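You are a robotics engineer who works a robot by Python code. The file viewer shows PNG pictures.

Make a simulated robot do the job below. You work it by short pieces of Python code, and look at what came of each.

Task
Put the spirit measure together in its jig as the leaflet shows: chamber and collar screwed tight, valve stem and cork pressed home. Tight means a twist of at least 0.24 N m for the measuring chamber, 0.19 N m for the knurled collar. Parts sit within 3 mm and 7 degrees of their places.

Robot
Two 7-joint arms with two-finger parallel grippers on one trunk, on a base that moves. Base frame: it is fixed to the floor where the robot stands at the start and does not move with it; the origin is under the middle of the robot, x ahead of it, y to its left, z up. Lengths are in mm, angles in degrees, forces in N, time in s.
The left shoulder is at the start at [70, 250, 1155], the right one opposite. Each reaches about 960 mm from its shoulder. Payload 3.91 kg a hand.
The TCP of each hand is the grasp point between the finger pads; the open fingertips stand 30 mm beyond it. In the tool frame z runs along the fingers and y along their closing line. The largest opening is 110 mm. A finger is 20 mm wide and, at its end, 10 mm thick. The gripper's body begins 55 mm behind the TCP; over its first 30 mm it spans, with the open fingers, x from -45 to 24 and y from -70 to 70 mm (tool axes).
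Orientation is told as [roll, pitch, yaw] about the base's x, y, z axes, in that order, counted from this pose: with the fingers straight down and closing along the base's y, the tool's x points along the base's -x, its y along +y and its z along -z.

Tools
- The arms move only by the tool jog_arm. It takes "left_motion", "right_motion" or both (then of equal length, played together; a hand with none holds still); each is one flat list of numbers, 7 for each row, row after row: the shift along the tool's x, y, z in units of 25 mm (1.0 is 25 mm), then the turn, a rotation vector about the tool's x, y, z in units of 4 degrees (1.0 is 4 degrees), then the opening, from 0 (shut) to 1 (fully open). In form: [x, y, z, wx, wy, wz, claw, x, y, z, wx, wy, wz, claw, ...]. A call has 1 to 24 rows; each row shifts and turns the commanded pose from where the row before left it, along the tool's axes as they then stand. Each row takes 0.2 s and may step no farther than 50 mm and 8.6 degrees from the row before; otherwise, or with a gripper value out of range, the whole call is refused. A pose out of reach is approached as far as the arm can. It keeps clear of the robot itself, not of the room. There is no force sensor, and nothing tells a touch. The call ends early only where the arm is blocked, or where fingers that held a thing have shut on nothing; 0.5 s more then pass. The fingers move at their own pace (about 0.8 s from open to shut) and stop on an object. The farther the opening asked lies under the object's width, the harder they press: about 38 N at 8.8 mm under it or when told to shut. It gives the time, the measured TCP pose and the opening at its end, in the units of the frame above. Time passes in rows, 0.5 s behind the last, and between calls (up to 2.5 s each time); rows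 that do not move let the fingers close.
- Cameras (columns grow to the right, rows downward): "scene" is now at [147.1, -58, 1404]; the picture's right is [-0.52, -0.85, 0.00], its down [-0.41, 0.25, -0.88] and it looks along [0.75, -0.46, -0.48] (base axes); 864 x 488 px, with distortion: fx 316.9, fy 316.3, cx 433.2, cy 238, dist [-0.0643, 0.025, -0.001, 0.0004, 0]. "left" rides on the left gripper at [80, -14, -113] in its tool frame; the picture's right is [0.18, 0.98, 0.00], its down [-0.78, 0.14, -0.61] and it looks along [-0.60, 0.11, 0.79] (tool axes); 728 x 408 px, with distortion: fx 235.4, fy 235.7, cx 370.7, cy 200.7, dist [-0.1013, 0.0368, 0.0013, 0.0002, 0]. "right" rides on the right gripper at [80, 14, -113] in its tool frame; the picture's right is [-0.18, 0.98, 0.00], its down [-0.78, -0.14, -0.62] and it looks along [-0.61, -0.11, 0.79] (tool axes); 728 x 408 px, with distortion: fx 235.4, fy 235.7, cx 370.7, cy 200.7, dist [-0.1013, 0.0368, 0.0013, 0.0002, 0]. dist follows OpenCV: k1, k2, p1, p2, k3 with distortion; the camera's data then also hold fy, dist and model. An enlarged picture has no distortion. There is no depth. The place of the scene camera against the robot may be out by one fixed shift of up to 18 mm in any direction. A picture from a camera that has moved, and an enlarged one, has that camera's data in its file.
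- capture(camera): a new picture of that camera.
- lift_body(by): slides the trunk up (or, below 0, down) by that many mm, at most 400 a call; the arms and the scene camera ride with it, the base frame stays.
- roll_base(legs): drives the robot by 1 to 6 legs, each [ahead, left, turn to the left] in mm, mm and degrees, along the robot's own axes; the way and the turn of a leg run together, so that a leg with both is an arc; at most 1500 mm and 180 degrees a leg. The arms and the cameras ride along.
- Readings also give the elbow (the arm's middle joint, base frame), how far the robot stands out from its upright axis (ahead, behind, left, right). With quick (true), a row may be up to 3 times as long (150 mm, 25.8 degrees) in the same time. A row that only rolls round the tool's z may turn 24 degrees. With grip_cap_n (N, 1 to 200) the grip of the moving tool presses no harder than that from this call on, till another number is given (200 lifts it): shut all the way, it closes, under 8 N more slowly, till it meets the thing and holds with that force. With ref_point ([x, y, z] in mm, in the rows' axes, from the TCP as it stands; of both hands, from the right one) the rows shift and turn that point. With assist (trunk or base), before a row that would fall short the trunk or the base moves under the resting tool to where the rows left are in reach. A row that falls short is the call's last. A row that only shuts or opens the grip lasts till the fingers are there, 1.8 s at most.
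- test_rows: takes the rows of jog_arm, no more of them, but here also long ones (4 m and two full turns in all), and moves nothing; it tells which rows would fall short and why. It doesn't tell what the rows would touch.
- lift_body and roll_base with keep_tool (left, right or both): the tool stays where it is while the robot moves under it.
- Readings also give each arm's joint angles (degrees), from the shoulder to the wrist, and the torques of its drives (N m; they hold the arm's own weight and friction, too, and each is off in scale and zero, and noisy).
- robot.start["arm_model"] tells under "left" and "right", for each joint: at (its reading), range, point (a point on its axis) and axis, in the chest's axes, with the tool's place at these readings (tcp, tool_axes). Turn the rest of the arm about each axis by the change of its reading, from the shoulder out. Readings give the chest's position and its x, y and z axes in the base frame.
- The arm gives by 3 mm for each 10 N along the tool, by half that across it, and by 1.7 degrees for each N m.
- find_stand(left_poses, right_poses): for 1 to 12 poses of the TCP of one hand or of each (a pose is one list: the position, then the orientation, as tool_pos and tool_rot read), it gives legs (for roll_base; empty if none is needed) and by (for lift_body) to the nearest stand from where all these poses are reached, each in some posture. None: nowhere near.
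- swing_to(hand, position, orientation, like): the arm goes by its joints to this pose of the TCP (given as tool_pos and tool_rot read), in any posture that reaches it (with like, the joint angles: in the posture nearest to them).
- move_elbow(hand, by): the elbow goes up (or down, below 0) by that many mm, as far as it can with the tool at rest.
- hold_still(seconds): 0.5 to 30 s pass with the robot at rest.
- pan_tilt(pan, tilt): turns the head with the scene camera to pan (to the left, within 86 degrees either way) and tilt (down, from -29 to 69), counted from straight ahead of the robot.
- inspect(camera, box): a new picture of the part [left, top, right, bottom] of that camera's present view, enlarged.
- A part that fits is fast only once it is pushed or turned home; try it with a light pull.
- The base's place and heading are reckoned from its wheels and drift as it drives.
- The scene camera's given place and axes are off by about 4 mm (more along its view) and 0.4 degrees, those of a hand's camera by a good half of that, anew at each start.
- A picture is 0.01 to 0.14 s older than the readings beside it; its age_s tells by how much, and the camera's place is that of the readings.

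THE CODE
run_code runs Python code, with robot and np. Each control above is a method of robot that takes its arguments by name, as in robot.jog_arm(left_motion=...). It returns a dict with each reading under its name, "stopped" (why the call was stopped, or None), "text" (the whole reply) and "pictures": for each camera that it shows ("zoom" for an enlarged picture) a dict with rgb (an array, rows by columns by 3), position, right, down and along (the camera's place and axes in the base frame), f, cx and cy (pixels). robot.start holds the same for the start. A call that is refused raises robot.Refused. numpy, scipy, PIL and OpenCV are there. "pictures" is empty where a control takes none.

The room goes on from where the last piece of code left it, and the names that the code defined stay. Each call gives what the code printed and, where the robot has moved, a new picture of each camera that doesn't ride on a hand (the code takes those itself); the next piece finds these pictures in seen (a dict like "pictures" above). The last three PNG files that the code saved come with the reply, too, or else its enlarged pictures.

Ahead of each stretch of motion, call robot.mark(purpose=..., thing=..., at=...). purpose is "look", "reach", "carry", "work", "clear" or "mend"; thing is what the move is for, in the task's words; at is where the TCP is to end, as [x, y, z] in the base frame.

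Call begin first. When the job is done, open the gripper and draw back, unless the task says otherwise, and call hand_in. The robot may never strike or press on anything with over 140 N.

Request:
begin()

```text
The code runs in /workdir/runs/start0.
clock: 0.0
left_tool_pos: [553.8, 68.7, 1167.7]
left_tool_rot: [0.1, 0.0, 0.0]
left_finger_gap: 109.9
left_joint angles: [99.0, 23.7, -71.1, 94.6, -79.4, 111.5, -105.7]
left_joint torques: [25.11, -1.1, 9.08, -0.99, 0.25, 0.14, 0.03]
left_elbow: [436.7, 394.8, 1222.9]
right_tool_pos: [439.2, -377.4, 1089.1]
right_tool_rot: [0.1, 0.2, 0.0]
right_finger_gap: 109.9
right_joint angles: [70.2, 71.1, -45.2, 122.8, -81.0, 115.1, -128.8]
right_joint torques: [13.19, 7.07, 6.37, -0.53, 0.12, 0.01, 0.06]
right_elbow: [209.9, -626.7, 1118.9]
trunk travel left (down, up): [-590.0, 350.0]
robot x, y, heading: [2.8, -1.2, -0.2]
stands out: [603.0, 290.0, 470.0, 708.0]
chest position: [4.9, -0.4, 1155.4]
chest axes: [[1.0, 0.0, -0.0036], [0.0, 1.0, 0.0012], [0.0036, -0.0012, 1.0]]
head pan, tilt: [-31.5, 28.6]
at 0 s; pictures: scene
```

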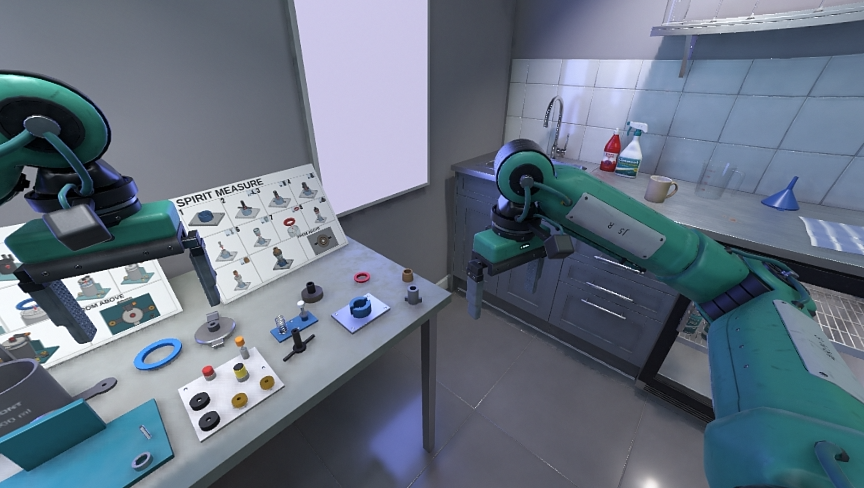

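```python
from PIL import Image
import cv2, json
def save(p,name): Image.fromarray(p['rgb']).save(name)
r=robot.inspect(camera='scene',box=[160,150,360,310])
print(r['text']); 
save(r['pictures']['zoom'],'a.png')
print({k:v for k,v in r['pictures']['zoom'].items() if k!='rgb'}, r['pictures']['zoom']['rgb'].shape)
r=robot.capture(camera='left'); save(r['pictures']['left'],'b.png');print({k:v for k,v in r['pictures']['left'].items() if k!='rgb'})
r=robot.capture(camera='right'); save(r['pictures']['right'],'c.png')
print(robot.start['arm_model'])
```

```text
2.92 times; it has an f, cx and cy of its own
{'position': array([ 147.1,  -58. , 1404. ]), 'right': array([-0.5222, -0.8528,  0.0009]), 'down': array([-0.4115,  0.2511, -0.8761]), 'along': array([ 0.747 , -0.4579, -0.4821]), 'f': 925.6, 'cx': 954.1, 'cy': 266.5, 'age_s': 0.014} (486, 864, 3)
{'position': array([ 474.5,   53.3, 1280.6]), 'right': array([-0.179 ,  0.9839,  0.002 ]), 'down': array([0.7758, 0.1398, 0.6153]), 'along': array([ 0.6051,  0.1116, -0.7883]), 'f': 235.4, 'cx': 370.7, 'cy': 200.7, 'fy': 235.7, 'dist': array([-0.1013,  0.0368,  0.0013,  0.0002,  0.    ]), 'model': 'radial', 'age_s': 0.04}
{'left': {'at': [99.05, 23.74, -71.05, 94.6, -79.38, 111.52, -105.75], 'range': [[-66.0, 170.0], [-23.0, 147.0], [-147.0, 147.0], [2.0, 144.0], [-164.0, 164.0], [-115.0, 115.0], [-172.0, 172.0]], 'point': [[65.8, 175.8, 0.4], [65.8, 251.4, 0.3], [174.2, 299.7, 17.9], [433.7, 395.1, 66.6], [481.8, 295.8, 113.9], [544.7, 70.7, 207.0], [545.1, 70.6, 152.0]], 'axis': [[0.0, -1.0, 0.0012], [-0.1608, 0.0012, 0.987], [-0.9035, -0.4027, -0.1468], [0.2811, -0.2983, -0.9121], [-0.2501, 0.8949, -0.3697], [0.9625, 0.2714, 0.0058], [-0.0065, 0.0015, 1.0]], 'slides': [False, False, False, False, False, False, False], 'tcp': [546.0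, 70.4, 17.0], 'tool_axes': [[-1.0, 0.0, -0.0065], [0.0001, 1.0, -0.0015], [0.0065, -0.0015, -1.0]]}, 'right': {'at': [70.19, 71.08, -45.19, 122.79, -81.03, 115.11, -128.82], 'range': [[-66.0, 170.0], [-23.0, 147.0], [-147.0, 147.0], [2.0, 144.0], [-164.0, 164.0], [-115.0, 115.0], [-172.0, 172.0]], 'point': [[65.8, -173.0, 0.8], [65.8, -248.6, 0.9], [102.5, -362.2, -12.1], [205.4, -622.5, -33.4], [286.8, -552.2, 20.0], [428.9, -374.5, 127.4], [429.3, -374.6, 72.4]], 'axis': [[0.0, -1.0, 0.0012], [-0.3356, -0.0011, -0.942], [0.3055, -0.9461, -0.1077], [-0.3899, -0.2275, 0.8923], [0.5648, 0.7063, 0.4268], [-0.7792, 0.6267, -0.0059], [0.0063, -0.0016, -1.0]], 'slides': [False, False, False, False, False, False, False], 'tcp': [430.1, -374.9, -62.6], 'tool_axes': [[-1.0, -0.0001, -0.0063], [-0.0001, 1.0, -0.0016], [0.0063, -0.0016, -1.0]]}}
at 0 s; pictures: a.png, b.png, c.png
```

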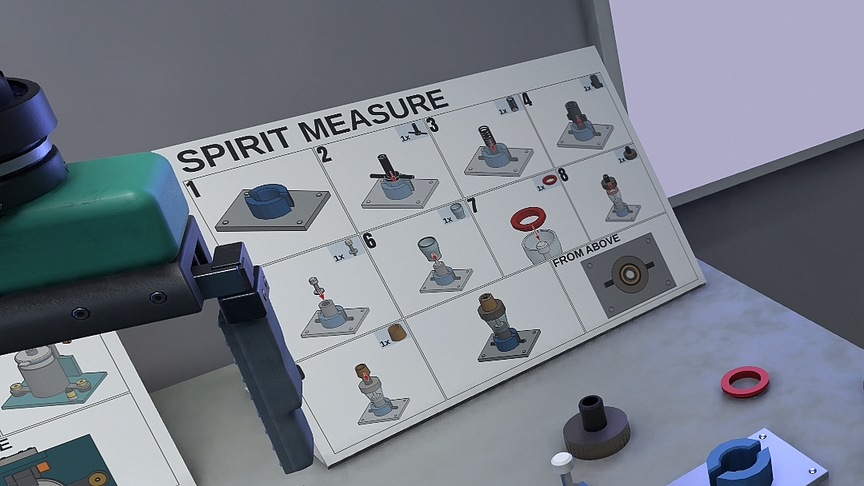

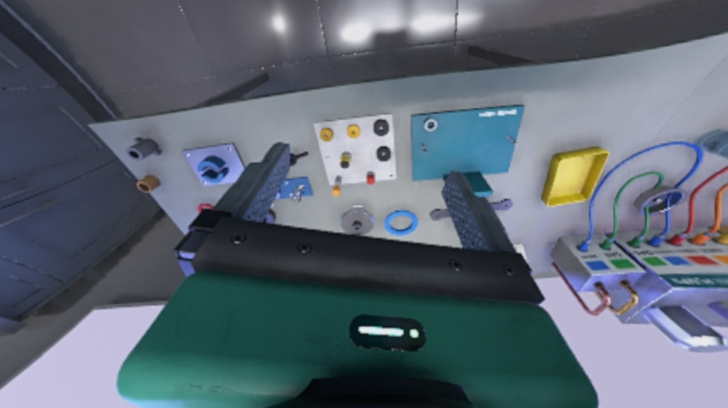

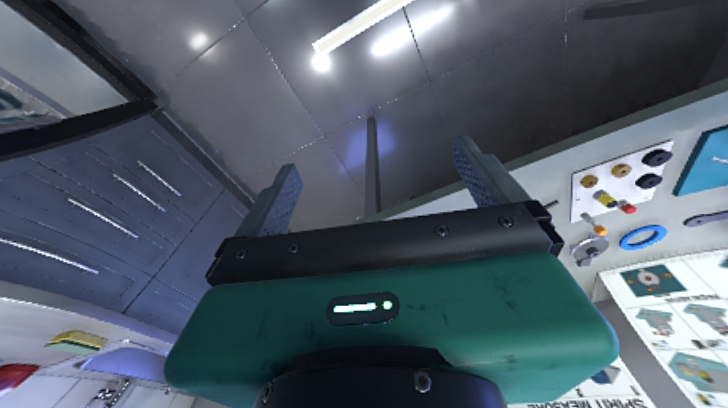

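```python
def zoom(box,name,cam='scene'):
    r=robot.inspect(camera=cam,box=box); p=r['pictures']['zoom']; save(p,name); return p
z1=zoom([180,175,280,235],'a.png')
z2=zoom([250,165,340,225],'b.png')
z3=zoom([205,210,305,270],'c.png')
```

```text
at 0 s; pictures: a.png, b.png, c.png
```

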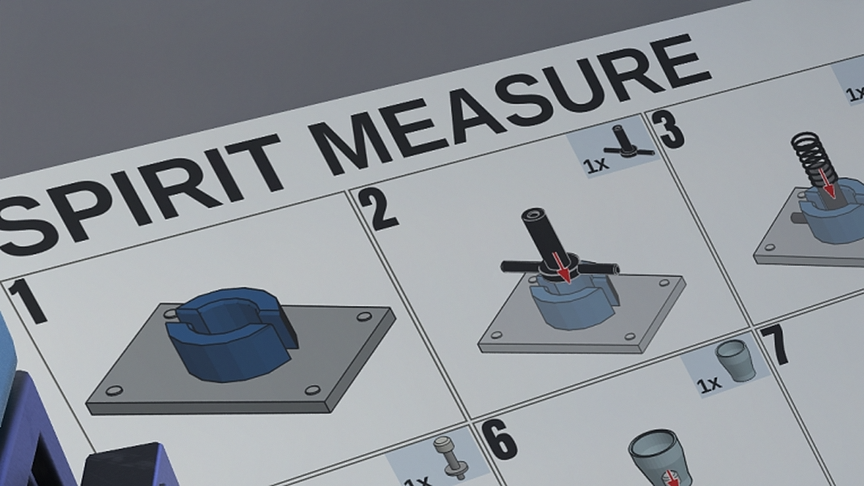

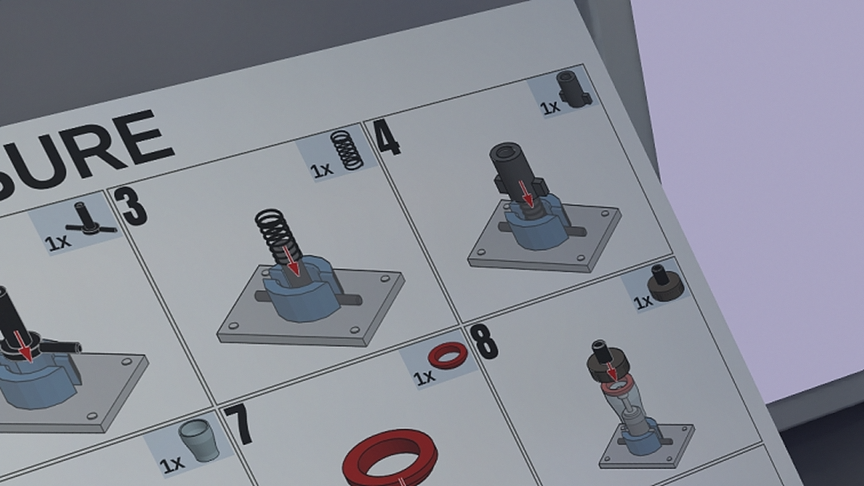

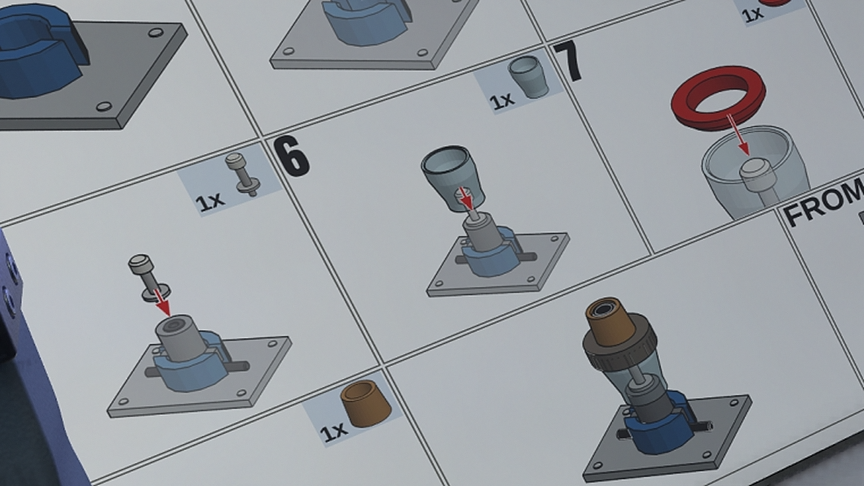

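```python
z1=zoom([260,215,350,285],'a.png')
z2=zoom([255,270,375,370],'b.png')
z3=zoom([330,255,450,345],'c.png')
```

```text
at 0 s; pictures: a.png, b.png, c.png
```

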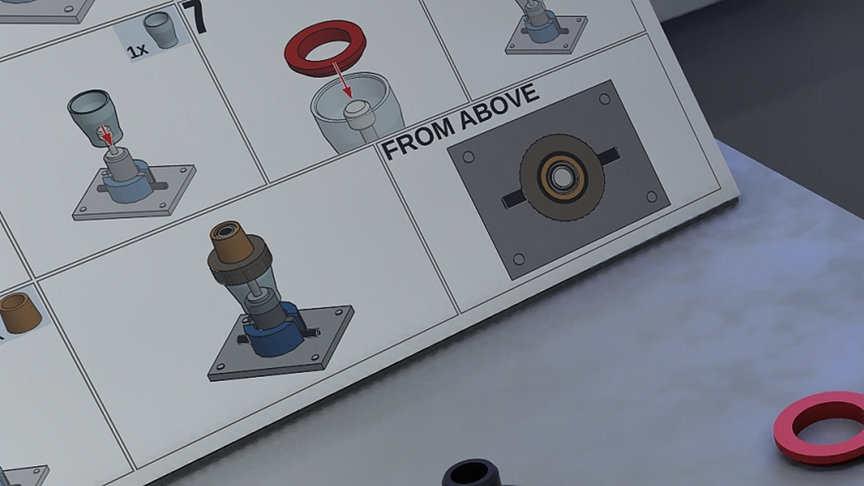

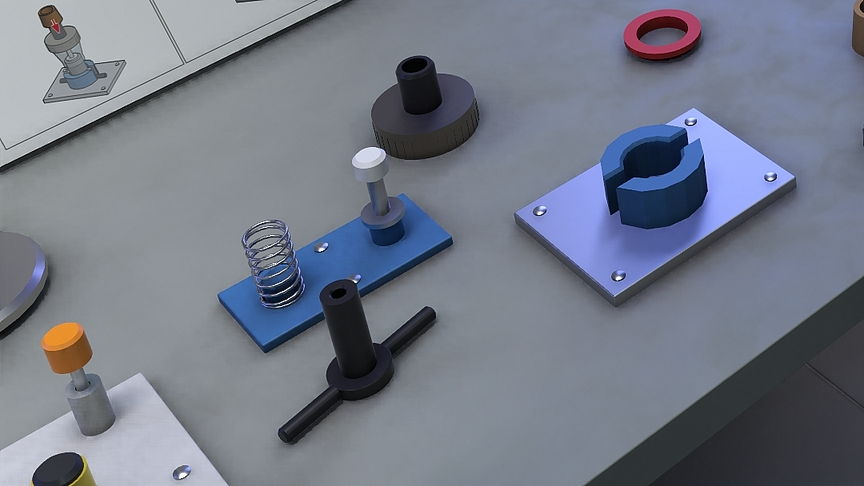

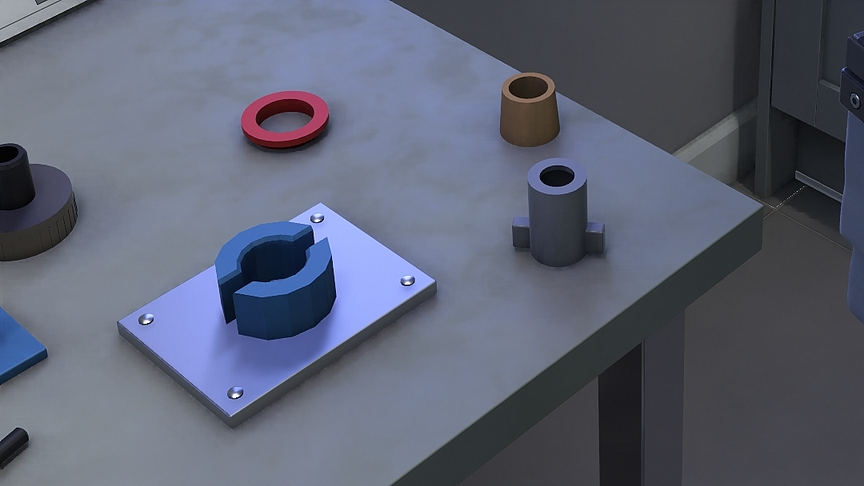

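```python
z1=zoom([0,280,280,488],'a.png')
z2=zoom([60,80,330,260],'b.png','left')
z3=zoom([400,60,728,300],'c.png','left')
```

```text
at 0 s; pictures: a.png, b.png, c.png
```

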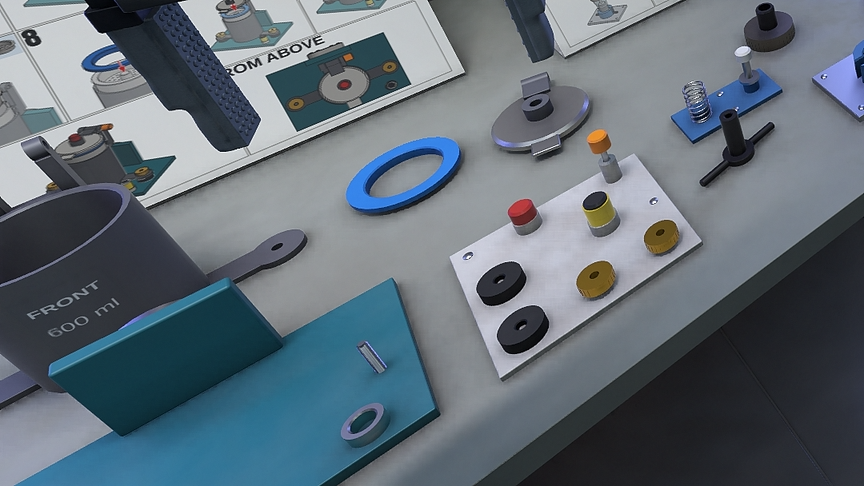

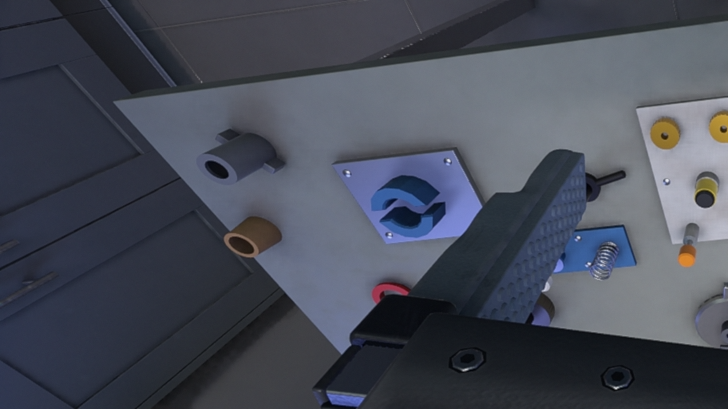

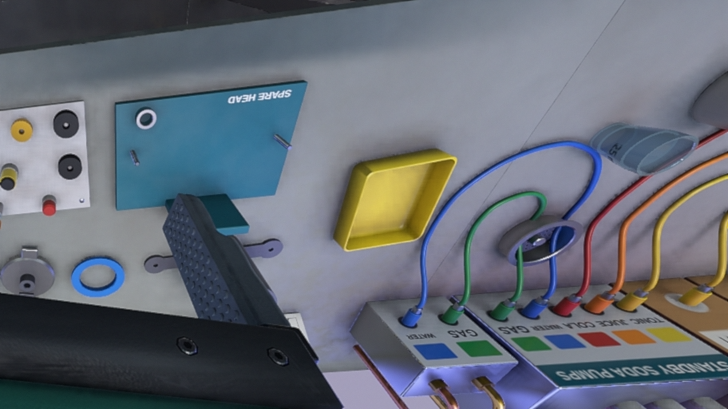

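```python
S0=robot.capture(camera='scene')['pictures']['scene']
L0=robot.capture(camera='left')['pictures']['left']
R0=robot.capture(camera='right')['pictures']['right']
# keep enlarged pictures of the parts from this stand
Z0={}
for k,b in dict(pl=[265,315,335,375],st=[262,290,332,350],jig=[325,285,395,340],body=[380,260,440,315],col=[285,265,345,310],seal=[335,255,395,300]).items():
    Z0[k]=robot.inspect(camera='scene',box=b)['pictures']['zoom']
ZL0=robot.inspect(camera='left',box=[100,110,260,220])['pictures']['zoom']
ZL1=robot.inspect(camera='left',box=[250,100,420,240])['pictures']['zoom']
robot.mark(purpose='look',thing='measuring chamber',at=[553.8,68.7,1167.7])
r=robot.pan_tilt(pan=45,tilt=32)
print(r['text'])
```

```text
clock: 1.9
left_tool_pos: [553.4, 68.6, 1167.9]
left_tool_rot: [0.1, 0.1, 0.0]
left_finger_gap: 109.9
left_joint angles: [99.1, 23.7, -71.1, 94.6, -79.3, 111.6, -105.7]
left_joint torques: [24.42, -0.54, 8.97, -1.13, 0.33, 0.08, 0.01]
left_elbow: [437.8, 395.1, 1222.3]
right_tool_pos: [439.4, -377.3, 1088.9]
right_tool_rot: [0.2, 0.2, 0.0]
right_finger_gap: 109.9
right_joint angles: [70.1, 71.0, -45.2, 122.7, -81.0, 115.1, -128.8]
right_joint torques: [13.1, 6.8, 6.41, -0.59, 0.13, 0.0, 0.06]
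right_elbow: [211.8, -622.7, 1119.6]
trunk travel left (down, up): [-590.0, 350.0]
robot x, y, heading: [2.8, -1.2, -0.2]
stands out: [603.0, 290.0, 470.0, 707.0]
chest position: [4.9, -0.3, 1155.4]
chest axes: [[1.0, 0.0, -0.0036], [0.0, 1.0, 0.0011], [0.0036, -0.0011, 1.0]]
head pan, tilt: [45.0, 32.0]
at 2 s; pictures: scene, 022_zoom.png, 023_zoom.png, 024_zoom.png
```

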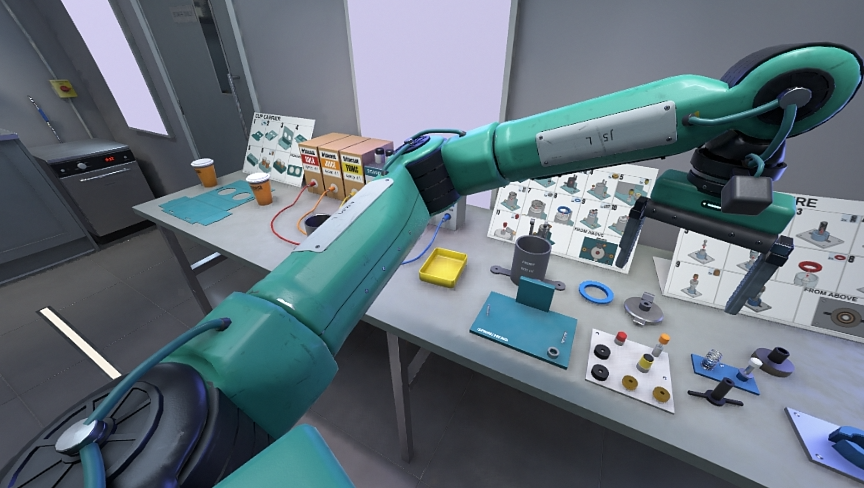

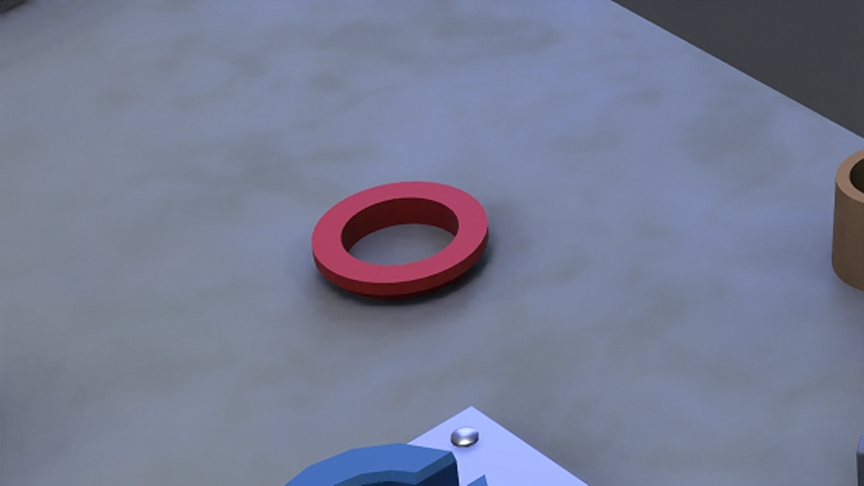

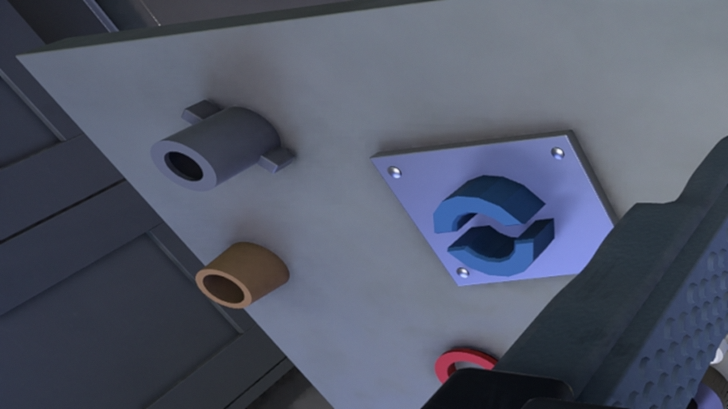

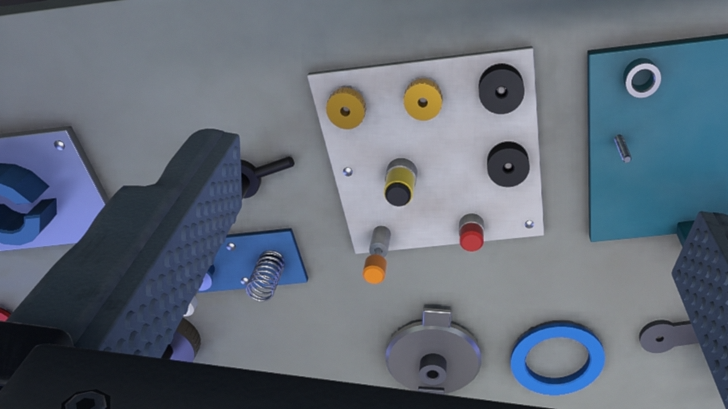

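```python
S1=seen['scene']
ZL2=zoom([650,100,728,180],'a.png','left')
ZS1=zoom([670,330,810,420],'b.png')
ZS2=zoom([660,200,864,345],'c.png')
```

```text
at 2 s; pictures: a.png, b.png, c.png
```

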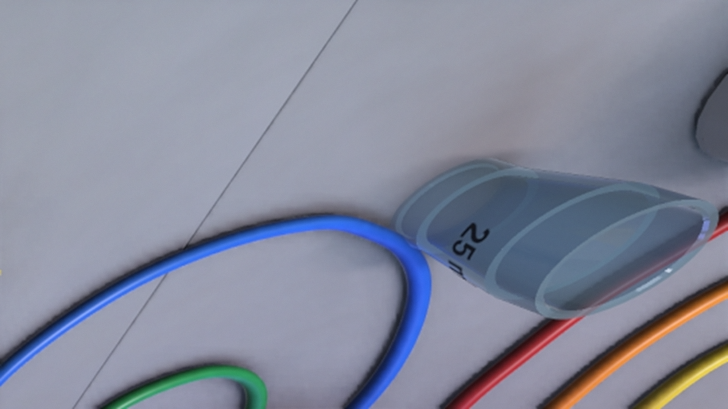

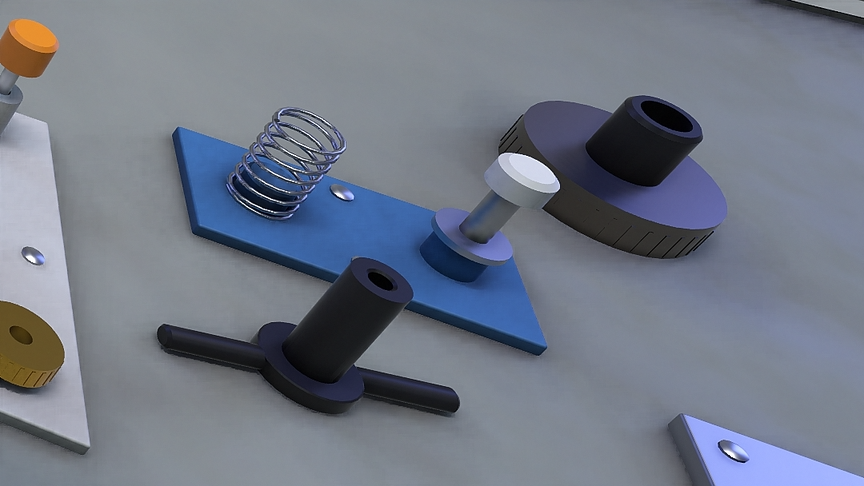

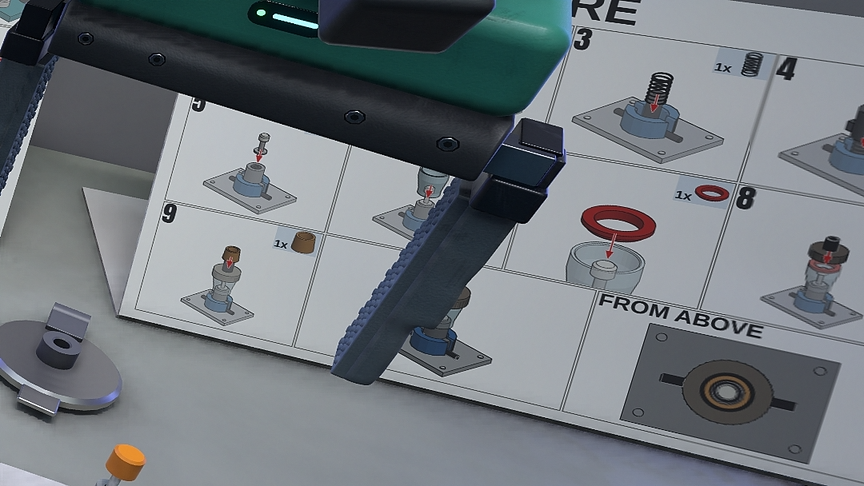

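```python
from scipy.spatial.transform import Rotation as Rot
from scipy.optimize import least_squares
np.set_printoptions(precision=2,suppress=True,linewidth=160)
def ray(p,u,v):
    if 'dist' in p and p['dist'] is not None:
        K=np.array([[p['f'],0,p['cx']],[0,p.get('fy',p['f']),p['cy']],[0,0,1.]])
        x,y=cv2.undistortPointsIter(np.array([[[u,v]]],float),K,np.array(p['dist'],float),None,None,(cv2.TERM_CRITERIA_COUNT|cv2.TERM_CRITERIA_EPS,100,1e-9))[0,0]
    else:
        x=(u-p['cx'])/p['f']; y=(v-p['cy'])/p['f']
    d=x*np.array(p['right'])+y*np.array(p['down'])+np.array(p['along'])
    return np.array(p['position'],float), d/np.linalg.norm(d)
def proj(p,X):
    X=np.atleast_2d(np.array(X,float))-np.array(p['position'])
    M=np.linalg.inv(np.array([p['right'],p['down'],p['along']]).T)
    c=X@M.T
    x=c[:,0]/c[:,2]; y=c[:,1]/c[:,2]
    if 'dist' in p and p['dist'] is not None:
        k1,k2,p1,p2,k3=p['dist']; r2=x*x+y*y; k=1+k1*r2+k2*r2*r2+k3*r2**3
        x,y=x*k+2*p1*x*y+p2*(r2+2*x*x), y*k+p1*(r2+2*y*y)+2*p2*x*y
    return np.stack([p['f']*x+p['cx'],p.get('fy',p['f'])*y+p['cy']],1)
def tri(obs):
    A=np.zeros((3,3));b=np.zeros(3);rs=[]
    for p,u,v in obs:
        o,d=ray(p,u,v);M=np.eye(3)-np.outer(d,d);A+=M;b+=M@o;rs.append((o,M))
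    X=np.linalg.solve(A,b)
    return X,[round(float(np.linalg.norm(M@(X-o))),2) for o,M in rs]
def onz(p,u,v,z):
    o,d=ray(p,u,v);return o+d*(z-o[2])/d[2]
save(Z0['jig'],'a.png');save(Z0['body'],'b.png');save(Z0['pl'],'c.png')
```

```text
at 2 s; pictures: a.png, b.png, c.png
```

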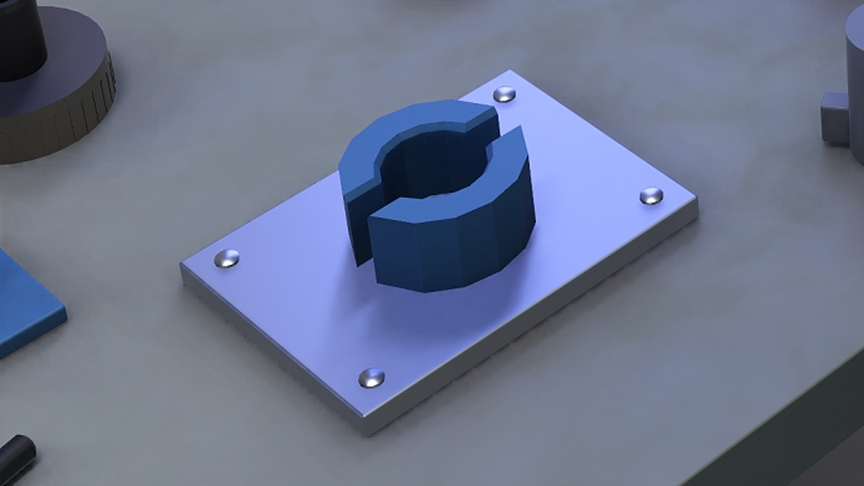

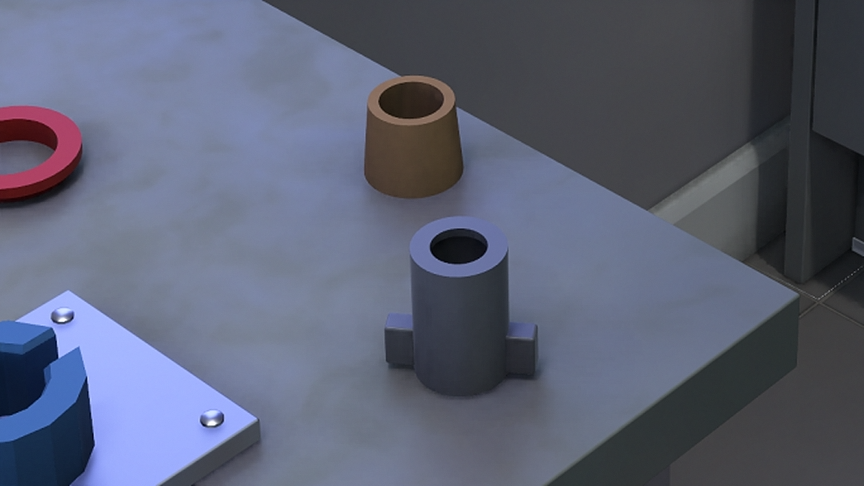

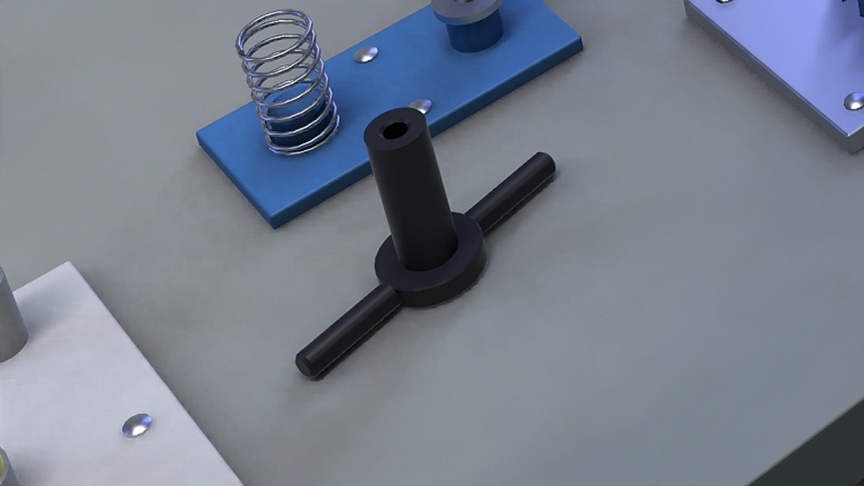

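```python
J=Z0['jig'];B=Z0['body'];P=Z0['pl']
print('screw near-right',tri([(J,651,196),(ZL0,394,172)]))
print('screw near-left',tri([(J,372,378),(ZL0,557,153)]))
print('screw far-right',tri([(J,504,95),(ZL0,462,272)]))
print('body top',tri([(B,459,246),(ZL0,183,165)]))
print('cork top',tri([(B,411,100),(ZL0,223,288)]))
print('table corner',tri([(B,798,295),(ZL0,16,55)]))
print('blue plate corner',tri([(P,273,217),(ZL1,291,230)]),tri([(P,197,133),(ZL1,308,282)]))
print('screw white',tri([(P,137,425),(ZL1,348,171)]))
print('blue screws',tri([(P,366,54),(ZL1,244,280)]),tri([(P,420,106),(ZL1,230,246)]))
print('blue screw 2 scene',tri([(P,366,54),(ZS1,342,192)]))
print('plunger top', tri([(P,395,130),(ZS1,382,280)]))
print(S1['position'],S0['position'])
```

```text
screw near-right (array([ 747.96, -280.8 ,  855.26]), [2.58, 2.58])
screw near-left (array([ 717.16, -185.15,  858.13]), [3.28, 3.28])
screw far-right (array([ 810.93, -259.  ,  858.52]), [2.18, 2.18])
body top (array([ 741.38, -360.5 ,  890.03]), [1.66, 1.66])
cork top (array([ 837.81, -393.49,  873.22]), [1.23, 1.23])
table corner (array([ 720.76, -471.09,  839.76]), [2.03, 2.03])
blue plate corner (array([756.06, -26.85, 861.98]), [3.43, 3.43]) (array([800.72, -12.6 , 863.94]), [3.56, 3.56])
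screw white (array([699.46,  12.87, 861.9 ]), [4.82, 4.82])
blue screws (array([804.38, -61.04, 867.99]), [3.23, 3.23]) (array([775.96, -71.07, 865.38]), [3.33, 3.33])
blue screw 2 scene (array([779.65, -59.05, 880.61]), [3.56, 3.56])
plunger top (array([691.14, -60.42, 926.46]), [3.06, 3.06])
[ 129.9   73.3 1397.8] [ 147.1  -58.  1404. ]
at 2 s; pictures: none, as the robot has not moved
```

```python
ZR0=zoom([540,120,700,280],'a.png','right')
ZS3=zoom([570,320,700,420],'b.png')
ZS4=zoom([764,390,864,488],'c.png')
print(onz(ZL2,455,198,850),onz(ZL2,625,258,910))
```

```text
[527.43 747.82 850.  ] [527.48 735.74 910.  ]
at 2 s; pictures: a.png, b.png, c.png
```

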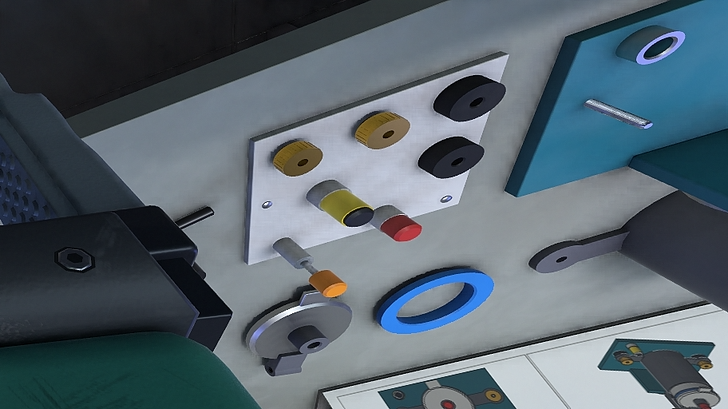

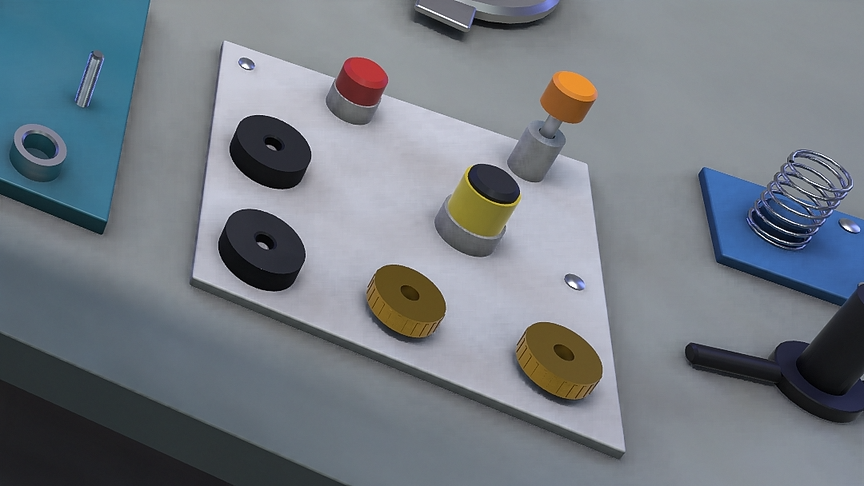

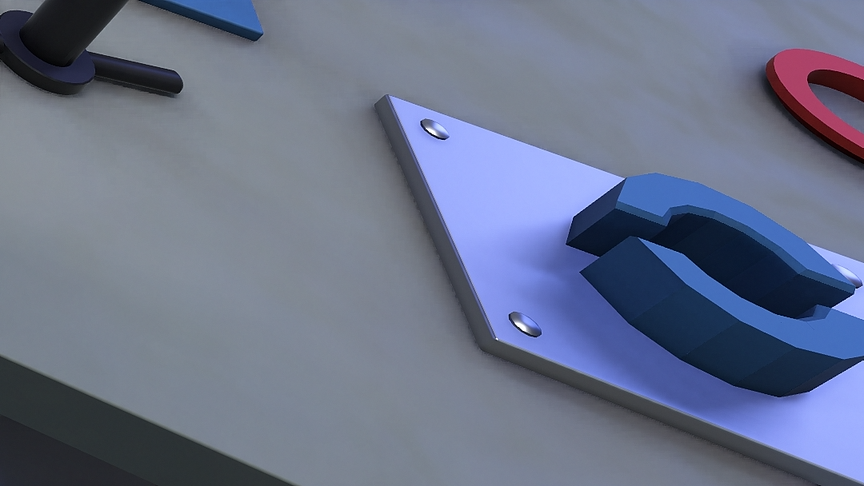

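```python
pts={'scr1':[(ZL1,348,171),(ZR0,266.5,204.5),(ZS3,575,282)],
'scr2':[(ZL1,530,223.5),(ZR0,446,199),(ZS3,246.5,63.5)],
'y1':[(ZL1,345,111),(ZR0,303,162),(ZS3,564,353)],
'y2':[(ZL1,423,102),(ZR0,388,134),(ZS3,410,293)],
'b1':[(ZL1,502.5,92),(ZR0,477.5,102),(ZS3,266,240)],
'b2':[(ZL1,509.5,167),(ZR0,458,162),(ZS3,274,143)],
'or':[(ZL1,373.5,274),(ZR0,335,290),(ZS3,575,85)],
'c1':[(ZL1,308,75),(ZR0,255,141),(ZS3,624,451)],
'c2':[(ZL1,543,236),(ZR0,458,204),(ZS3,224,41)],
}
A=[];b=[]
for k,o in pts.items():
    X,e=tri(o[:2]); oo,d=ray(*o[2]); M=np.eye(3)-np.outer(d,d)
    print(k,X,e,M@(X-oo))
X,e=tri(pts['scr1'][:2]);oo,d=ray(P,137,425);print((np.eye(3)-np.outer(d,d))@(X-oo))
```

```text
scr1 [710.95   7.4  840.82] [2.73, 2.73] [ 1.08 -1.18  1.26]
scr2 [731.58 149.28 839.9 ] [2.73, 2.73] [ 0.51 -2.07  0.26]
y1 [659.05   3.96 854.93] [2.8, 2.8] [ 1.48 -1.58  1.63]
y2 [644.18  54.28 854.09] [2.57, 2.57] [ 1.14 -2.08  1.14]
b1 [629.09 105.13 851.39] [2.59, 2.59] [ 0.67 -2.03  0.49]
b2 [681.98 121.34 851.46] [2.3, 2.3] [ 0.68 -1.95  0.51]
or [759.34  36.77 896.01] [2.88, 2.88] [ 0.4  -1.78  0.62]
c1 [644.88 -23.75 839.96] [2.78, 2.78] [ 1.45 -1.32  1.56]
c2 [740.08 162.17 839.92] [3.51, 3.51] [ 1.48 -2.73  1.16]
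[ -2.23 -11.66  -3.87]
at 2 s; pictures: none, as the robot has not moved
```

```python
print('counter foot',onz(S0,560,352,0),onz(S0,640,392,0),onz(S0,700,425,0))
print('leg',onz(S0,429,450,0),onz(S1,406,460,0))
print('edge',onz(L0,90,123,836),onz(L0,400,76,836),onz(L0,700,43,836))
print('chamber',onz(ZL2,455,198,836))
print('jig',onz(ZL0,394,172,844),onz(ZL0,557,153,844),onz(ZL0,462,272,844))
r=robot.find_stand(left_poses=[[530,770,890,0,0,18],[780,-235,960,0,0,0]],right_poses=[[780,-235,900,0,0,18],[850,-410,860,0,0,18],[760,-375,870,0,0,18],[900,-150,860,0,0,18]])
print(r['text'])
```

```text
counter foot [  817.01 -1303.89     0.  ] [  431.34 -1436.61     0.  ] [  194.2  -1501.29     0.  ]
leg [ 755.93 -411.28    0.  ] [449.22 552.72   0.  ]
edge [ 720.25 -472.72  836.  ] [537.36 117.18 836.  ] [406.54 576.81 836.  ]
chamber [529.16 770.4  836.  ]
jig [ 757.65 -292.53  844.  ] [ 728.1  -196.45  844.  ] [ 824.87 -272.1   844.  ]
legs: [[300.0, -75.0, 0.0]]
by: 0.0
at 2 s; pictures: scene
```

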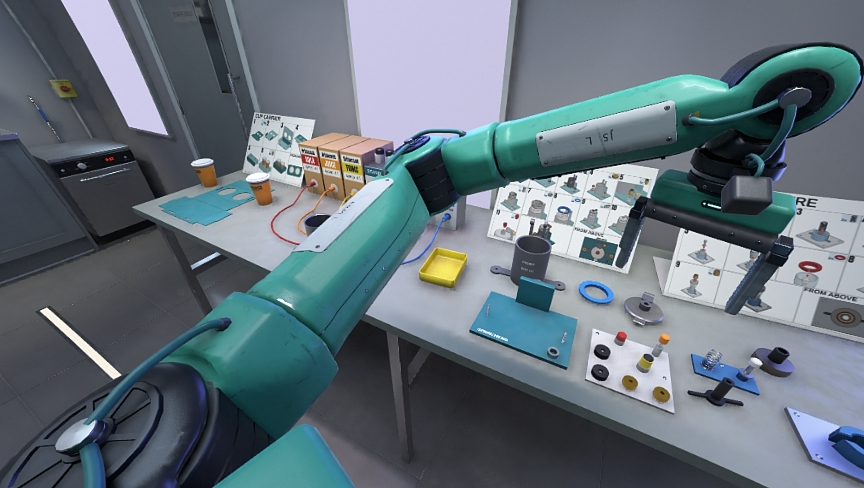

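```python
AM=robot.start['arm_model']
R_DOWN=np.diag([-1.,1,-1])
def rpy2R(rpy): return Rot.from_euler('xyz',rpy,degrees=True).as_matrix()@R_DOWN
def R2rpy(R): return Rot.from_matrix(R@R_DOWN.T).as_euler('xyz',degrees=True)
def fk(hand,q):
    m=AM[hand];R=np.eye(3);t=np.zeros(3);el=None
    for i in range(7):
        a=np.array(m['axis'][i]);a/=np.linalg.norm(a);p=np.array(m['point'][i])
        if i==3: el=R@p+t
        Ri=Rot.from_rotvec(a*np.radians(q[i]-m['at'][i])).as_matrix()
        t=R@(p-Ri@p)+t;R=R@Ri
    return R@np.array(m['tcp'])+t,R@np.array(m['tool_axes']).T,el
def ik(hand,pos,Rw,chest,Rc,q0=None):
    m=AM[hand];q0=np.array(m['at'] if q0 is None else q0,float);rg=np.array(m['range'])
    p=Rc.T@(np.array(pos)-chest);Rt=Rc.T@Rw
    q0=np.clip(q0,rg[:,0]+1,rg[:,1]-1)
    def f(q):
        a,R,_=fk(hand,q)
        return np.r_[a-p,Rot.from_matrix(R@Rt.T).as_rotvec()*300,0.01*(q-q0)[:6]]
    s=least_squares(f,q0,bounds=(rg[:,0],rg[:,1]))
    return s.x,np.linalg.norm(s.fun[:6]),Rc@fk(hand,s.x)[2]+chest
ch=np.array([235,-123,1155.]);Rc=Rot.from_euler('z',16.7,degrees=True).as_matrix()
for h,p,y in [('left',[529,770,885],17),('left',[529,770,885],60),('left',[791,-234,950],17),('left',[791,-234,950],-60),('right',[791,-234,890],17),('right',[791,-234,990],17),('right',[850,-410,860],17),('right',[760,-375,870],17),('right',[900,-150,860],17),('right',[735,-85,870],17)]:
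    print(h,p,y,*ik(h,p,rpy2R([0,0,y]),ch,Rc))
```

```text
left [529, 770, 885] 17 [ 109.46   77.13 -128.8    74.45  -89.99   69.55 -172.  ] 88.33975472096891 [ 212.84  536.34 1178.05]
left [529, 770, 885] 60 [  75.62   72.72  -82.74   53.14  -89.63   82.44 -156.57] 0.0009992100509828136 [ 246.3   535.41 1123.5 ]
left [791, -234, 950] 17 [ 85.58 -19.58 -87.3   63.47 -95.4   91.96 -96.83] 0.0018247811698018826 [ 623.37   96.26 1129.14]
left [791, -234, 950] -60 [  89.34  -19.11  -92.06   64.85  -89.99   87.95 -172.  ] 5.731265648507042 [ 624.56   99.8  1151.72]
right [791, -234, 890] 17 [  56.52   53.53  -60.96  116.17 -106.68   99.25 -123.99] 0.0008394054633675894 [ 665.78 -578.51 1026.2 ]
right [791, -234, 990] 17 [  65.9    52.79  -56.39  117.23  -96.6   108.8  -121.16] 0.0005764587220132095 [ 685.98 -569.47 1062.99]
right [850, -410, 860] 17 [  49.6    71.99  -57.75  105.85 -102.82   86.93 -149.5 ] 0.000990928129491207 [ 586.22 -669.04 1074.28]
right [760, -375, 870] 17 [  47.9    77.    -59.71  122.99 -103.15   85.67 -136.24] 0.0013639760882533862 [ 563.06 -687.12 1092.5 ]
right [900, -150, 860] 17 [  63.02   36.88  -65.87   89.78 -111.26   96.65 -133.17] 0.0014051294581517544 [ 720.88 -472.35 1014.35]
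right [735, -85, 870] 17 [  60.29   33.05  -70.02  113.35 -111.64  101.75 -106.61] 0.0011510565657176725 [ 719.03 -448.82  991.87]
at 2 s; pictures: none, as the robot has not moved
```

```python
robot.mark(purpose='reach',thing='plunger (first part of the spirit measure)',at=[765,-368,1089])
th=np.radians(16.9/2); dx,dy=238-2.8,-132+1.2
r=robot.roll_base(legs=[[dx*np.cos(th)+dy*np.sin(th),-dx*np.sin(th)+dy*np.cos(th),16.9]])
print(r['stopped'])
r=robot.pan_tilt(pan=-26,tilt=48)
print(r['text']); last=r
L1=robot.capture(camera='left')['pictures']['left'];R1=robot.capture(camera='right')['pictures']['right']
save(L1,'a.png');save(R1,'b.png')
```

```text
None
clock: 6.2
left_tool_pos: [744.8, 94.7, 1167.6]
left_tool_rot: [0.1, 0.1, 16.8]
left_finger_gap: 109.9
left_joint angles: [99.0, 23.7, -71.1, 94.5, -79.4, 111.6, -105.8]
left_joint torques: [24.66, -0.1, 9.14, -0.41, 0.33, 0.14, -0.2]
left_elbow: [539.5, 372.7, 1219.8]
right_tool_pos: [761.2, -366.1, 1087.2]
right_tool_rot: [0.1, 0.2, 16.8]
right_finger_gap: 109.9
right_joint angles: [70.2, 71.0, -45.2, 122.7, -81.0, 115.1, -128.8]
right_joint torques: [13.3, 6.42, 6.3, -0.56, 0.13, -0.02, 0.06]
right_elbow: [614.8, -667.3, 1121.4]
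trunk travel left (down, up): [-590.0, 350.0]
robot x, y, heading: [232.5, -131.9, 16.8]
stands out: [603.0, 290.0, 470.0, 708.0]
chest position: [237.8, -132.0, 1155.4]
chest axes: [[0.9571, 0.2897, -0.0036], [-0.2897, 0.9571, 0.0012], [0.0038, -0.0001, 1.0]]
head pan, tilt: [-26.0, 48.0]
at 6 s; pictures: scene, a.png, b.png
```

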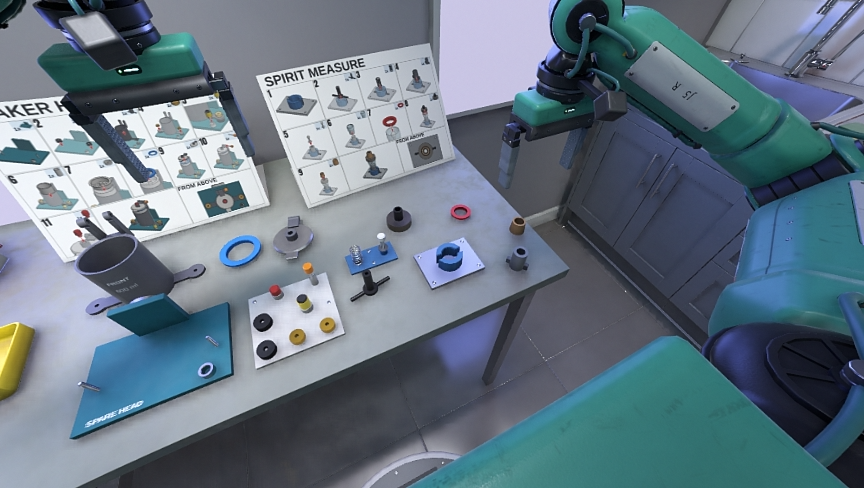

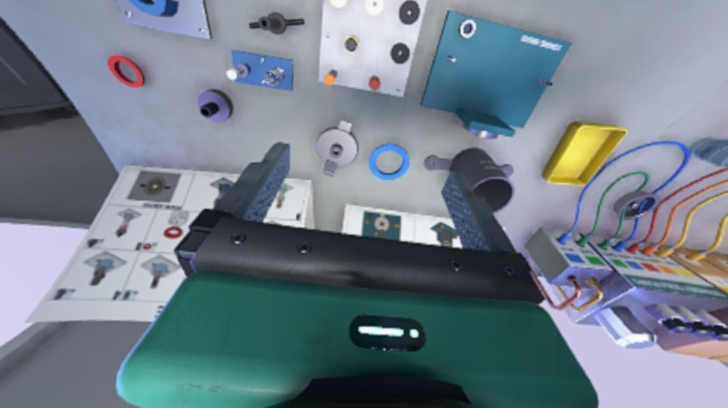

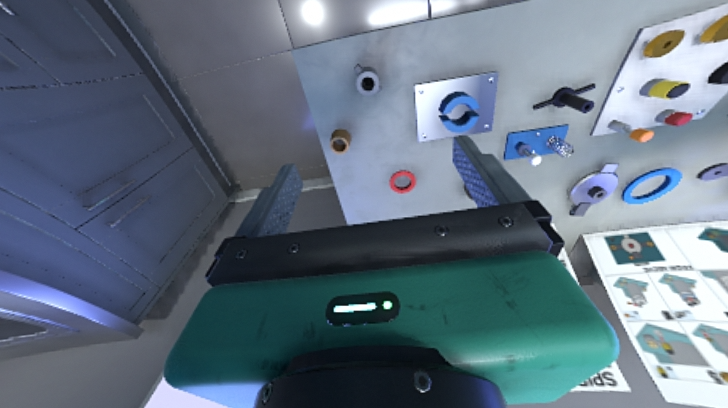

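```python
def zat(cam,X,w,name=None,base=None):
    """enlarged picture centred on world point X; w = width in px of the plain picture"""
    p=robot.capture(camera=cam)['pictures'][cam] if base is None else base
    H,W=p['rgb'].shape[:2]
    u,v=proj(p,X)[0];h=w*H/W
    u=np.clip(u,w/2,W-w/2);v=np.clip(v,h/2,H-h/2)
    r=robot.inspect(camera=cam,box=[float(u-w/2),float(v-h/2),float(u+w/2),float(v+h/2)])
    z=r['pictures']['zoom'];z['cam']=cam
    if name: save(z,name)
    return z
A={}
A['Rjig']=zat('right',[790,-234,850],130,'a.png')
A['Sjig']=zat('scene',[790,-234,850],110,'b.png')
A['Lst']=zat('left',[800,-90,860],190,'c.png')
for k in A: print(k,A[k]['f'],A[k]['position'])
```

```text
Rjig 1214.7 [ 680.5 -375.5 1201.7]
Sjig 2466.9 [ 377.1 -131.2 1369.9]
Lst 804.6 [ 673.6   58.7 1281.6]
at 6 s; pictures: a.png, b.png, c.png
```

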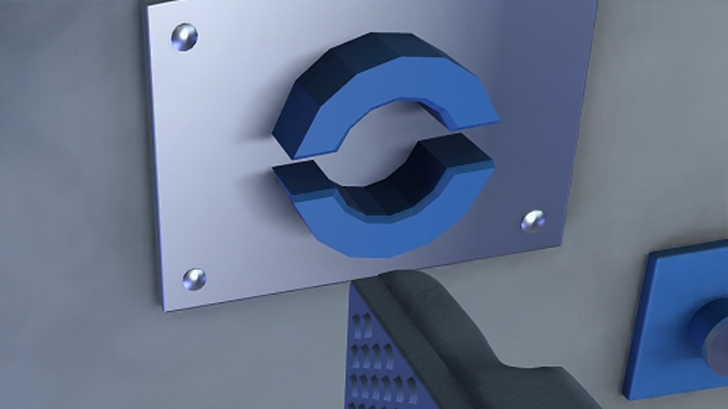

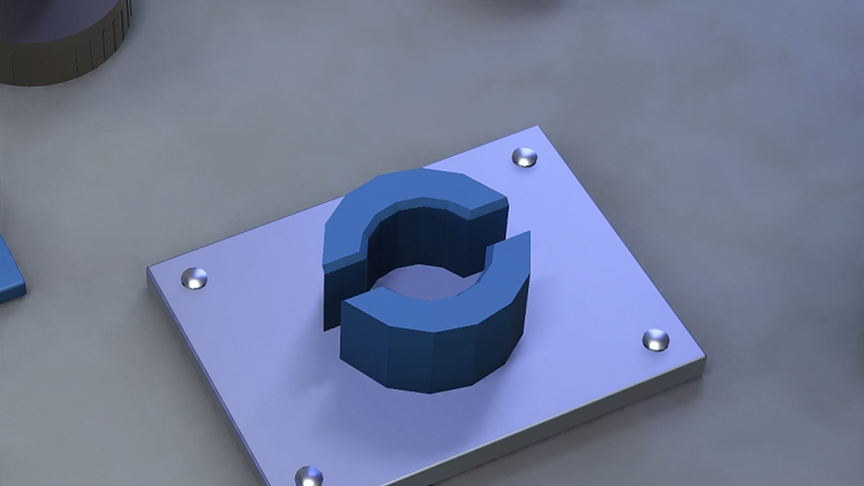

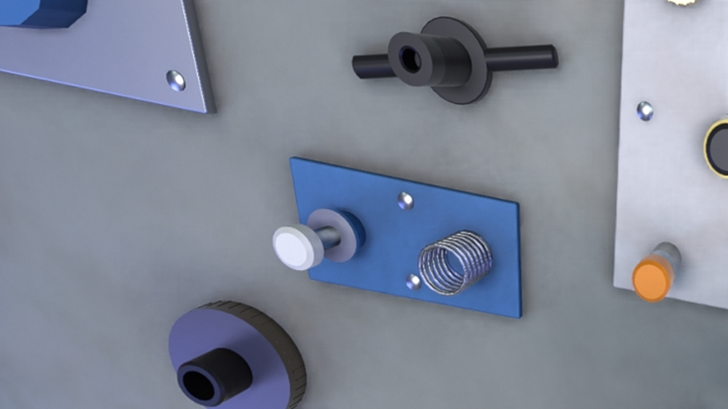

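```python
A['Rst']=zat('right',[760,-80,860],170,'a.png')
A['Sst']=zat('scene',[770,-80,860],130,'b.png')
A['Rbody']=zat('right',[810,-370,860],190,'c.png')
```

```text
at 6 s; pictures: a.png, b.png, c.png
```

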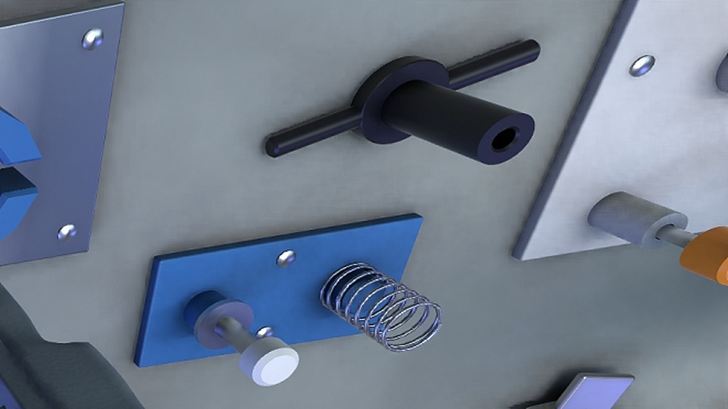

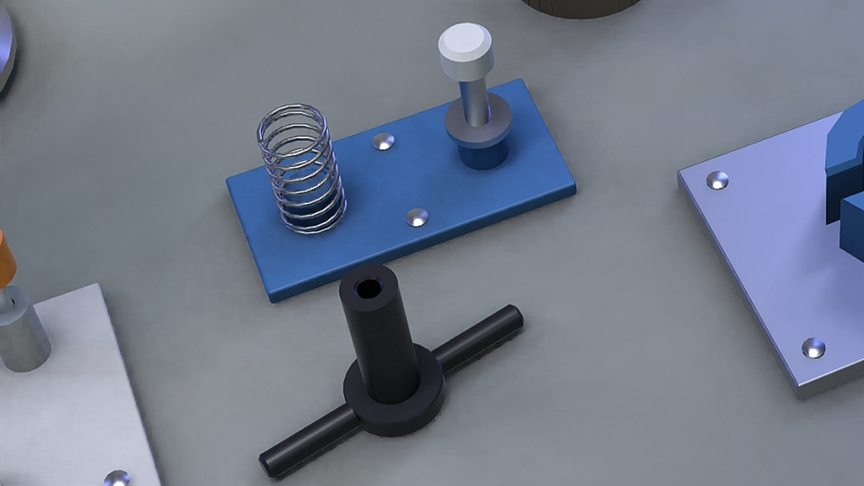

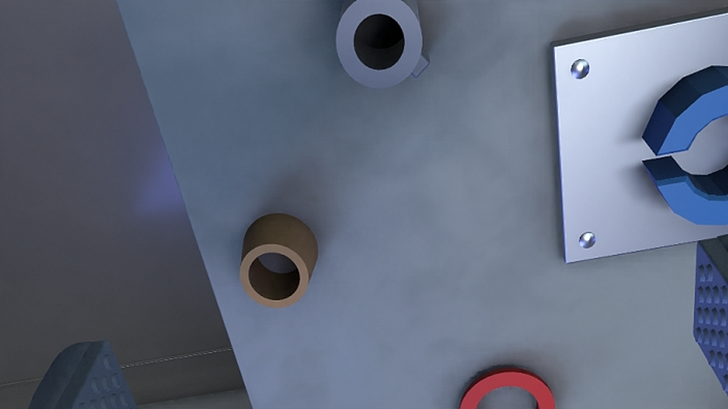

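```python
A['Sbody']=zat('scene',[810,-380,860],130,'a.png')
A['Scol']=zat('scene',[905,-220,850],130,'b.png')
A['leaf']=zoom([250,40,460,210],'c.png')
```

```text
at 6 s; pictures: a.png, b.png, c.png
```

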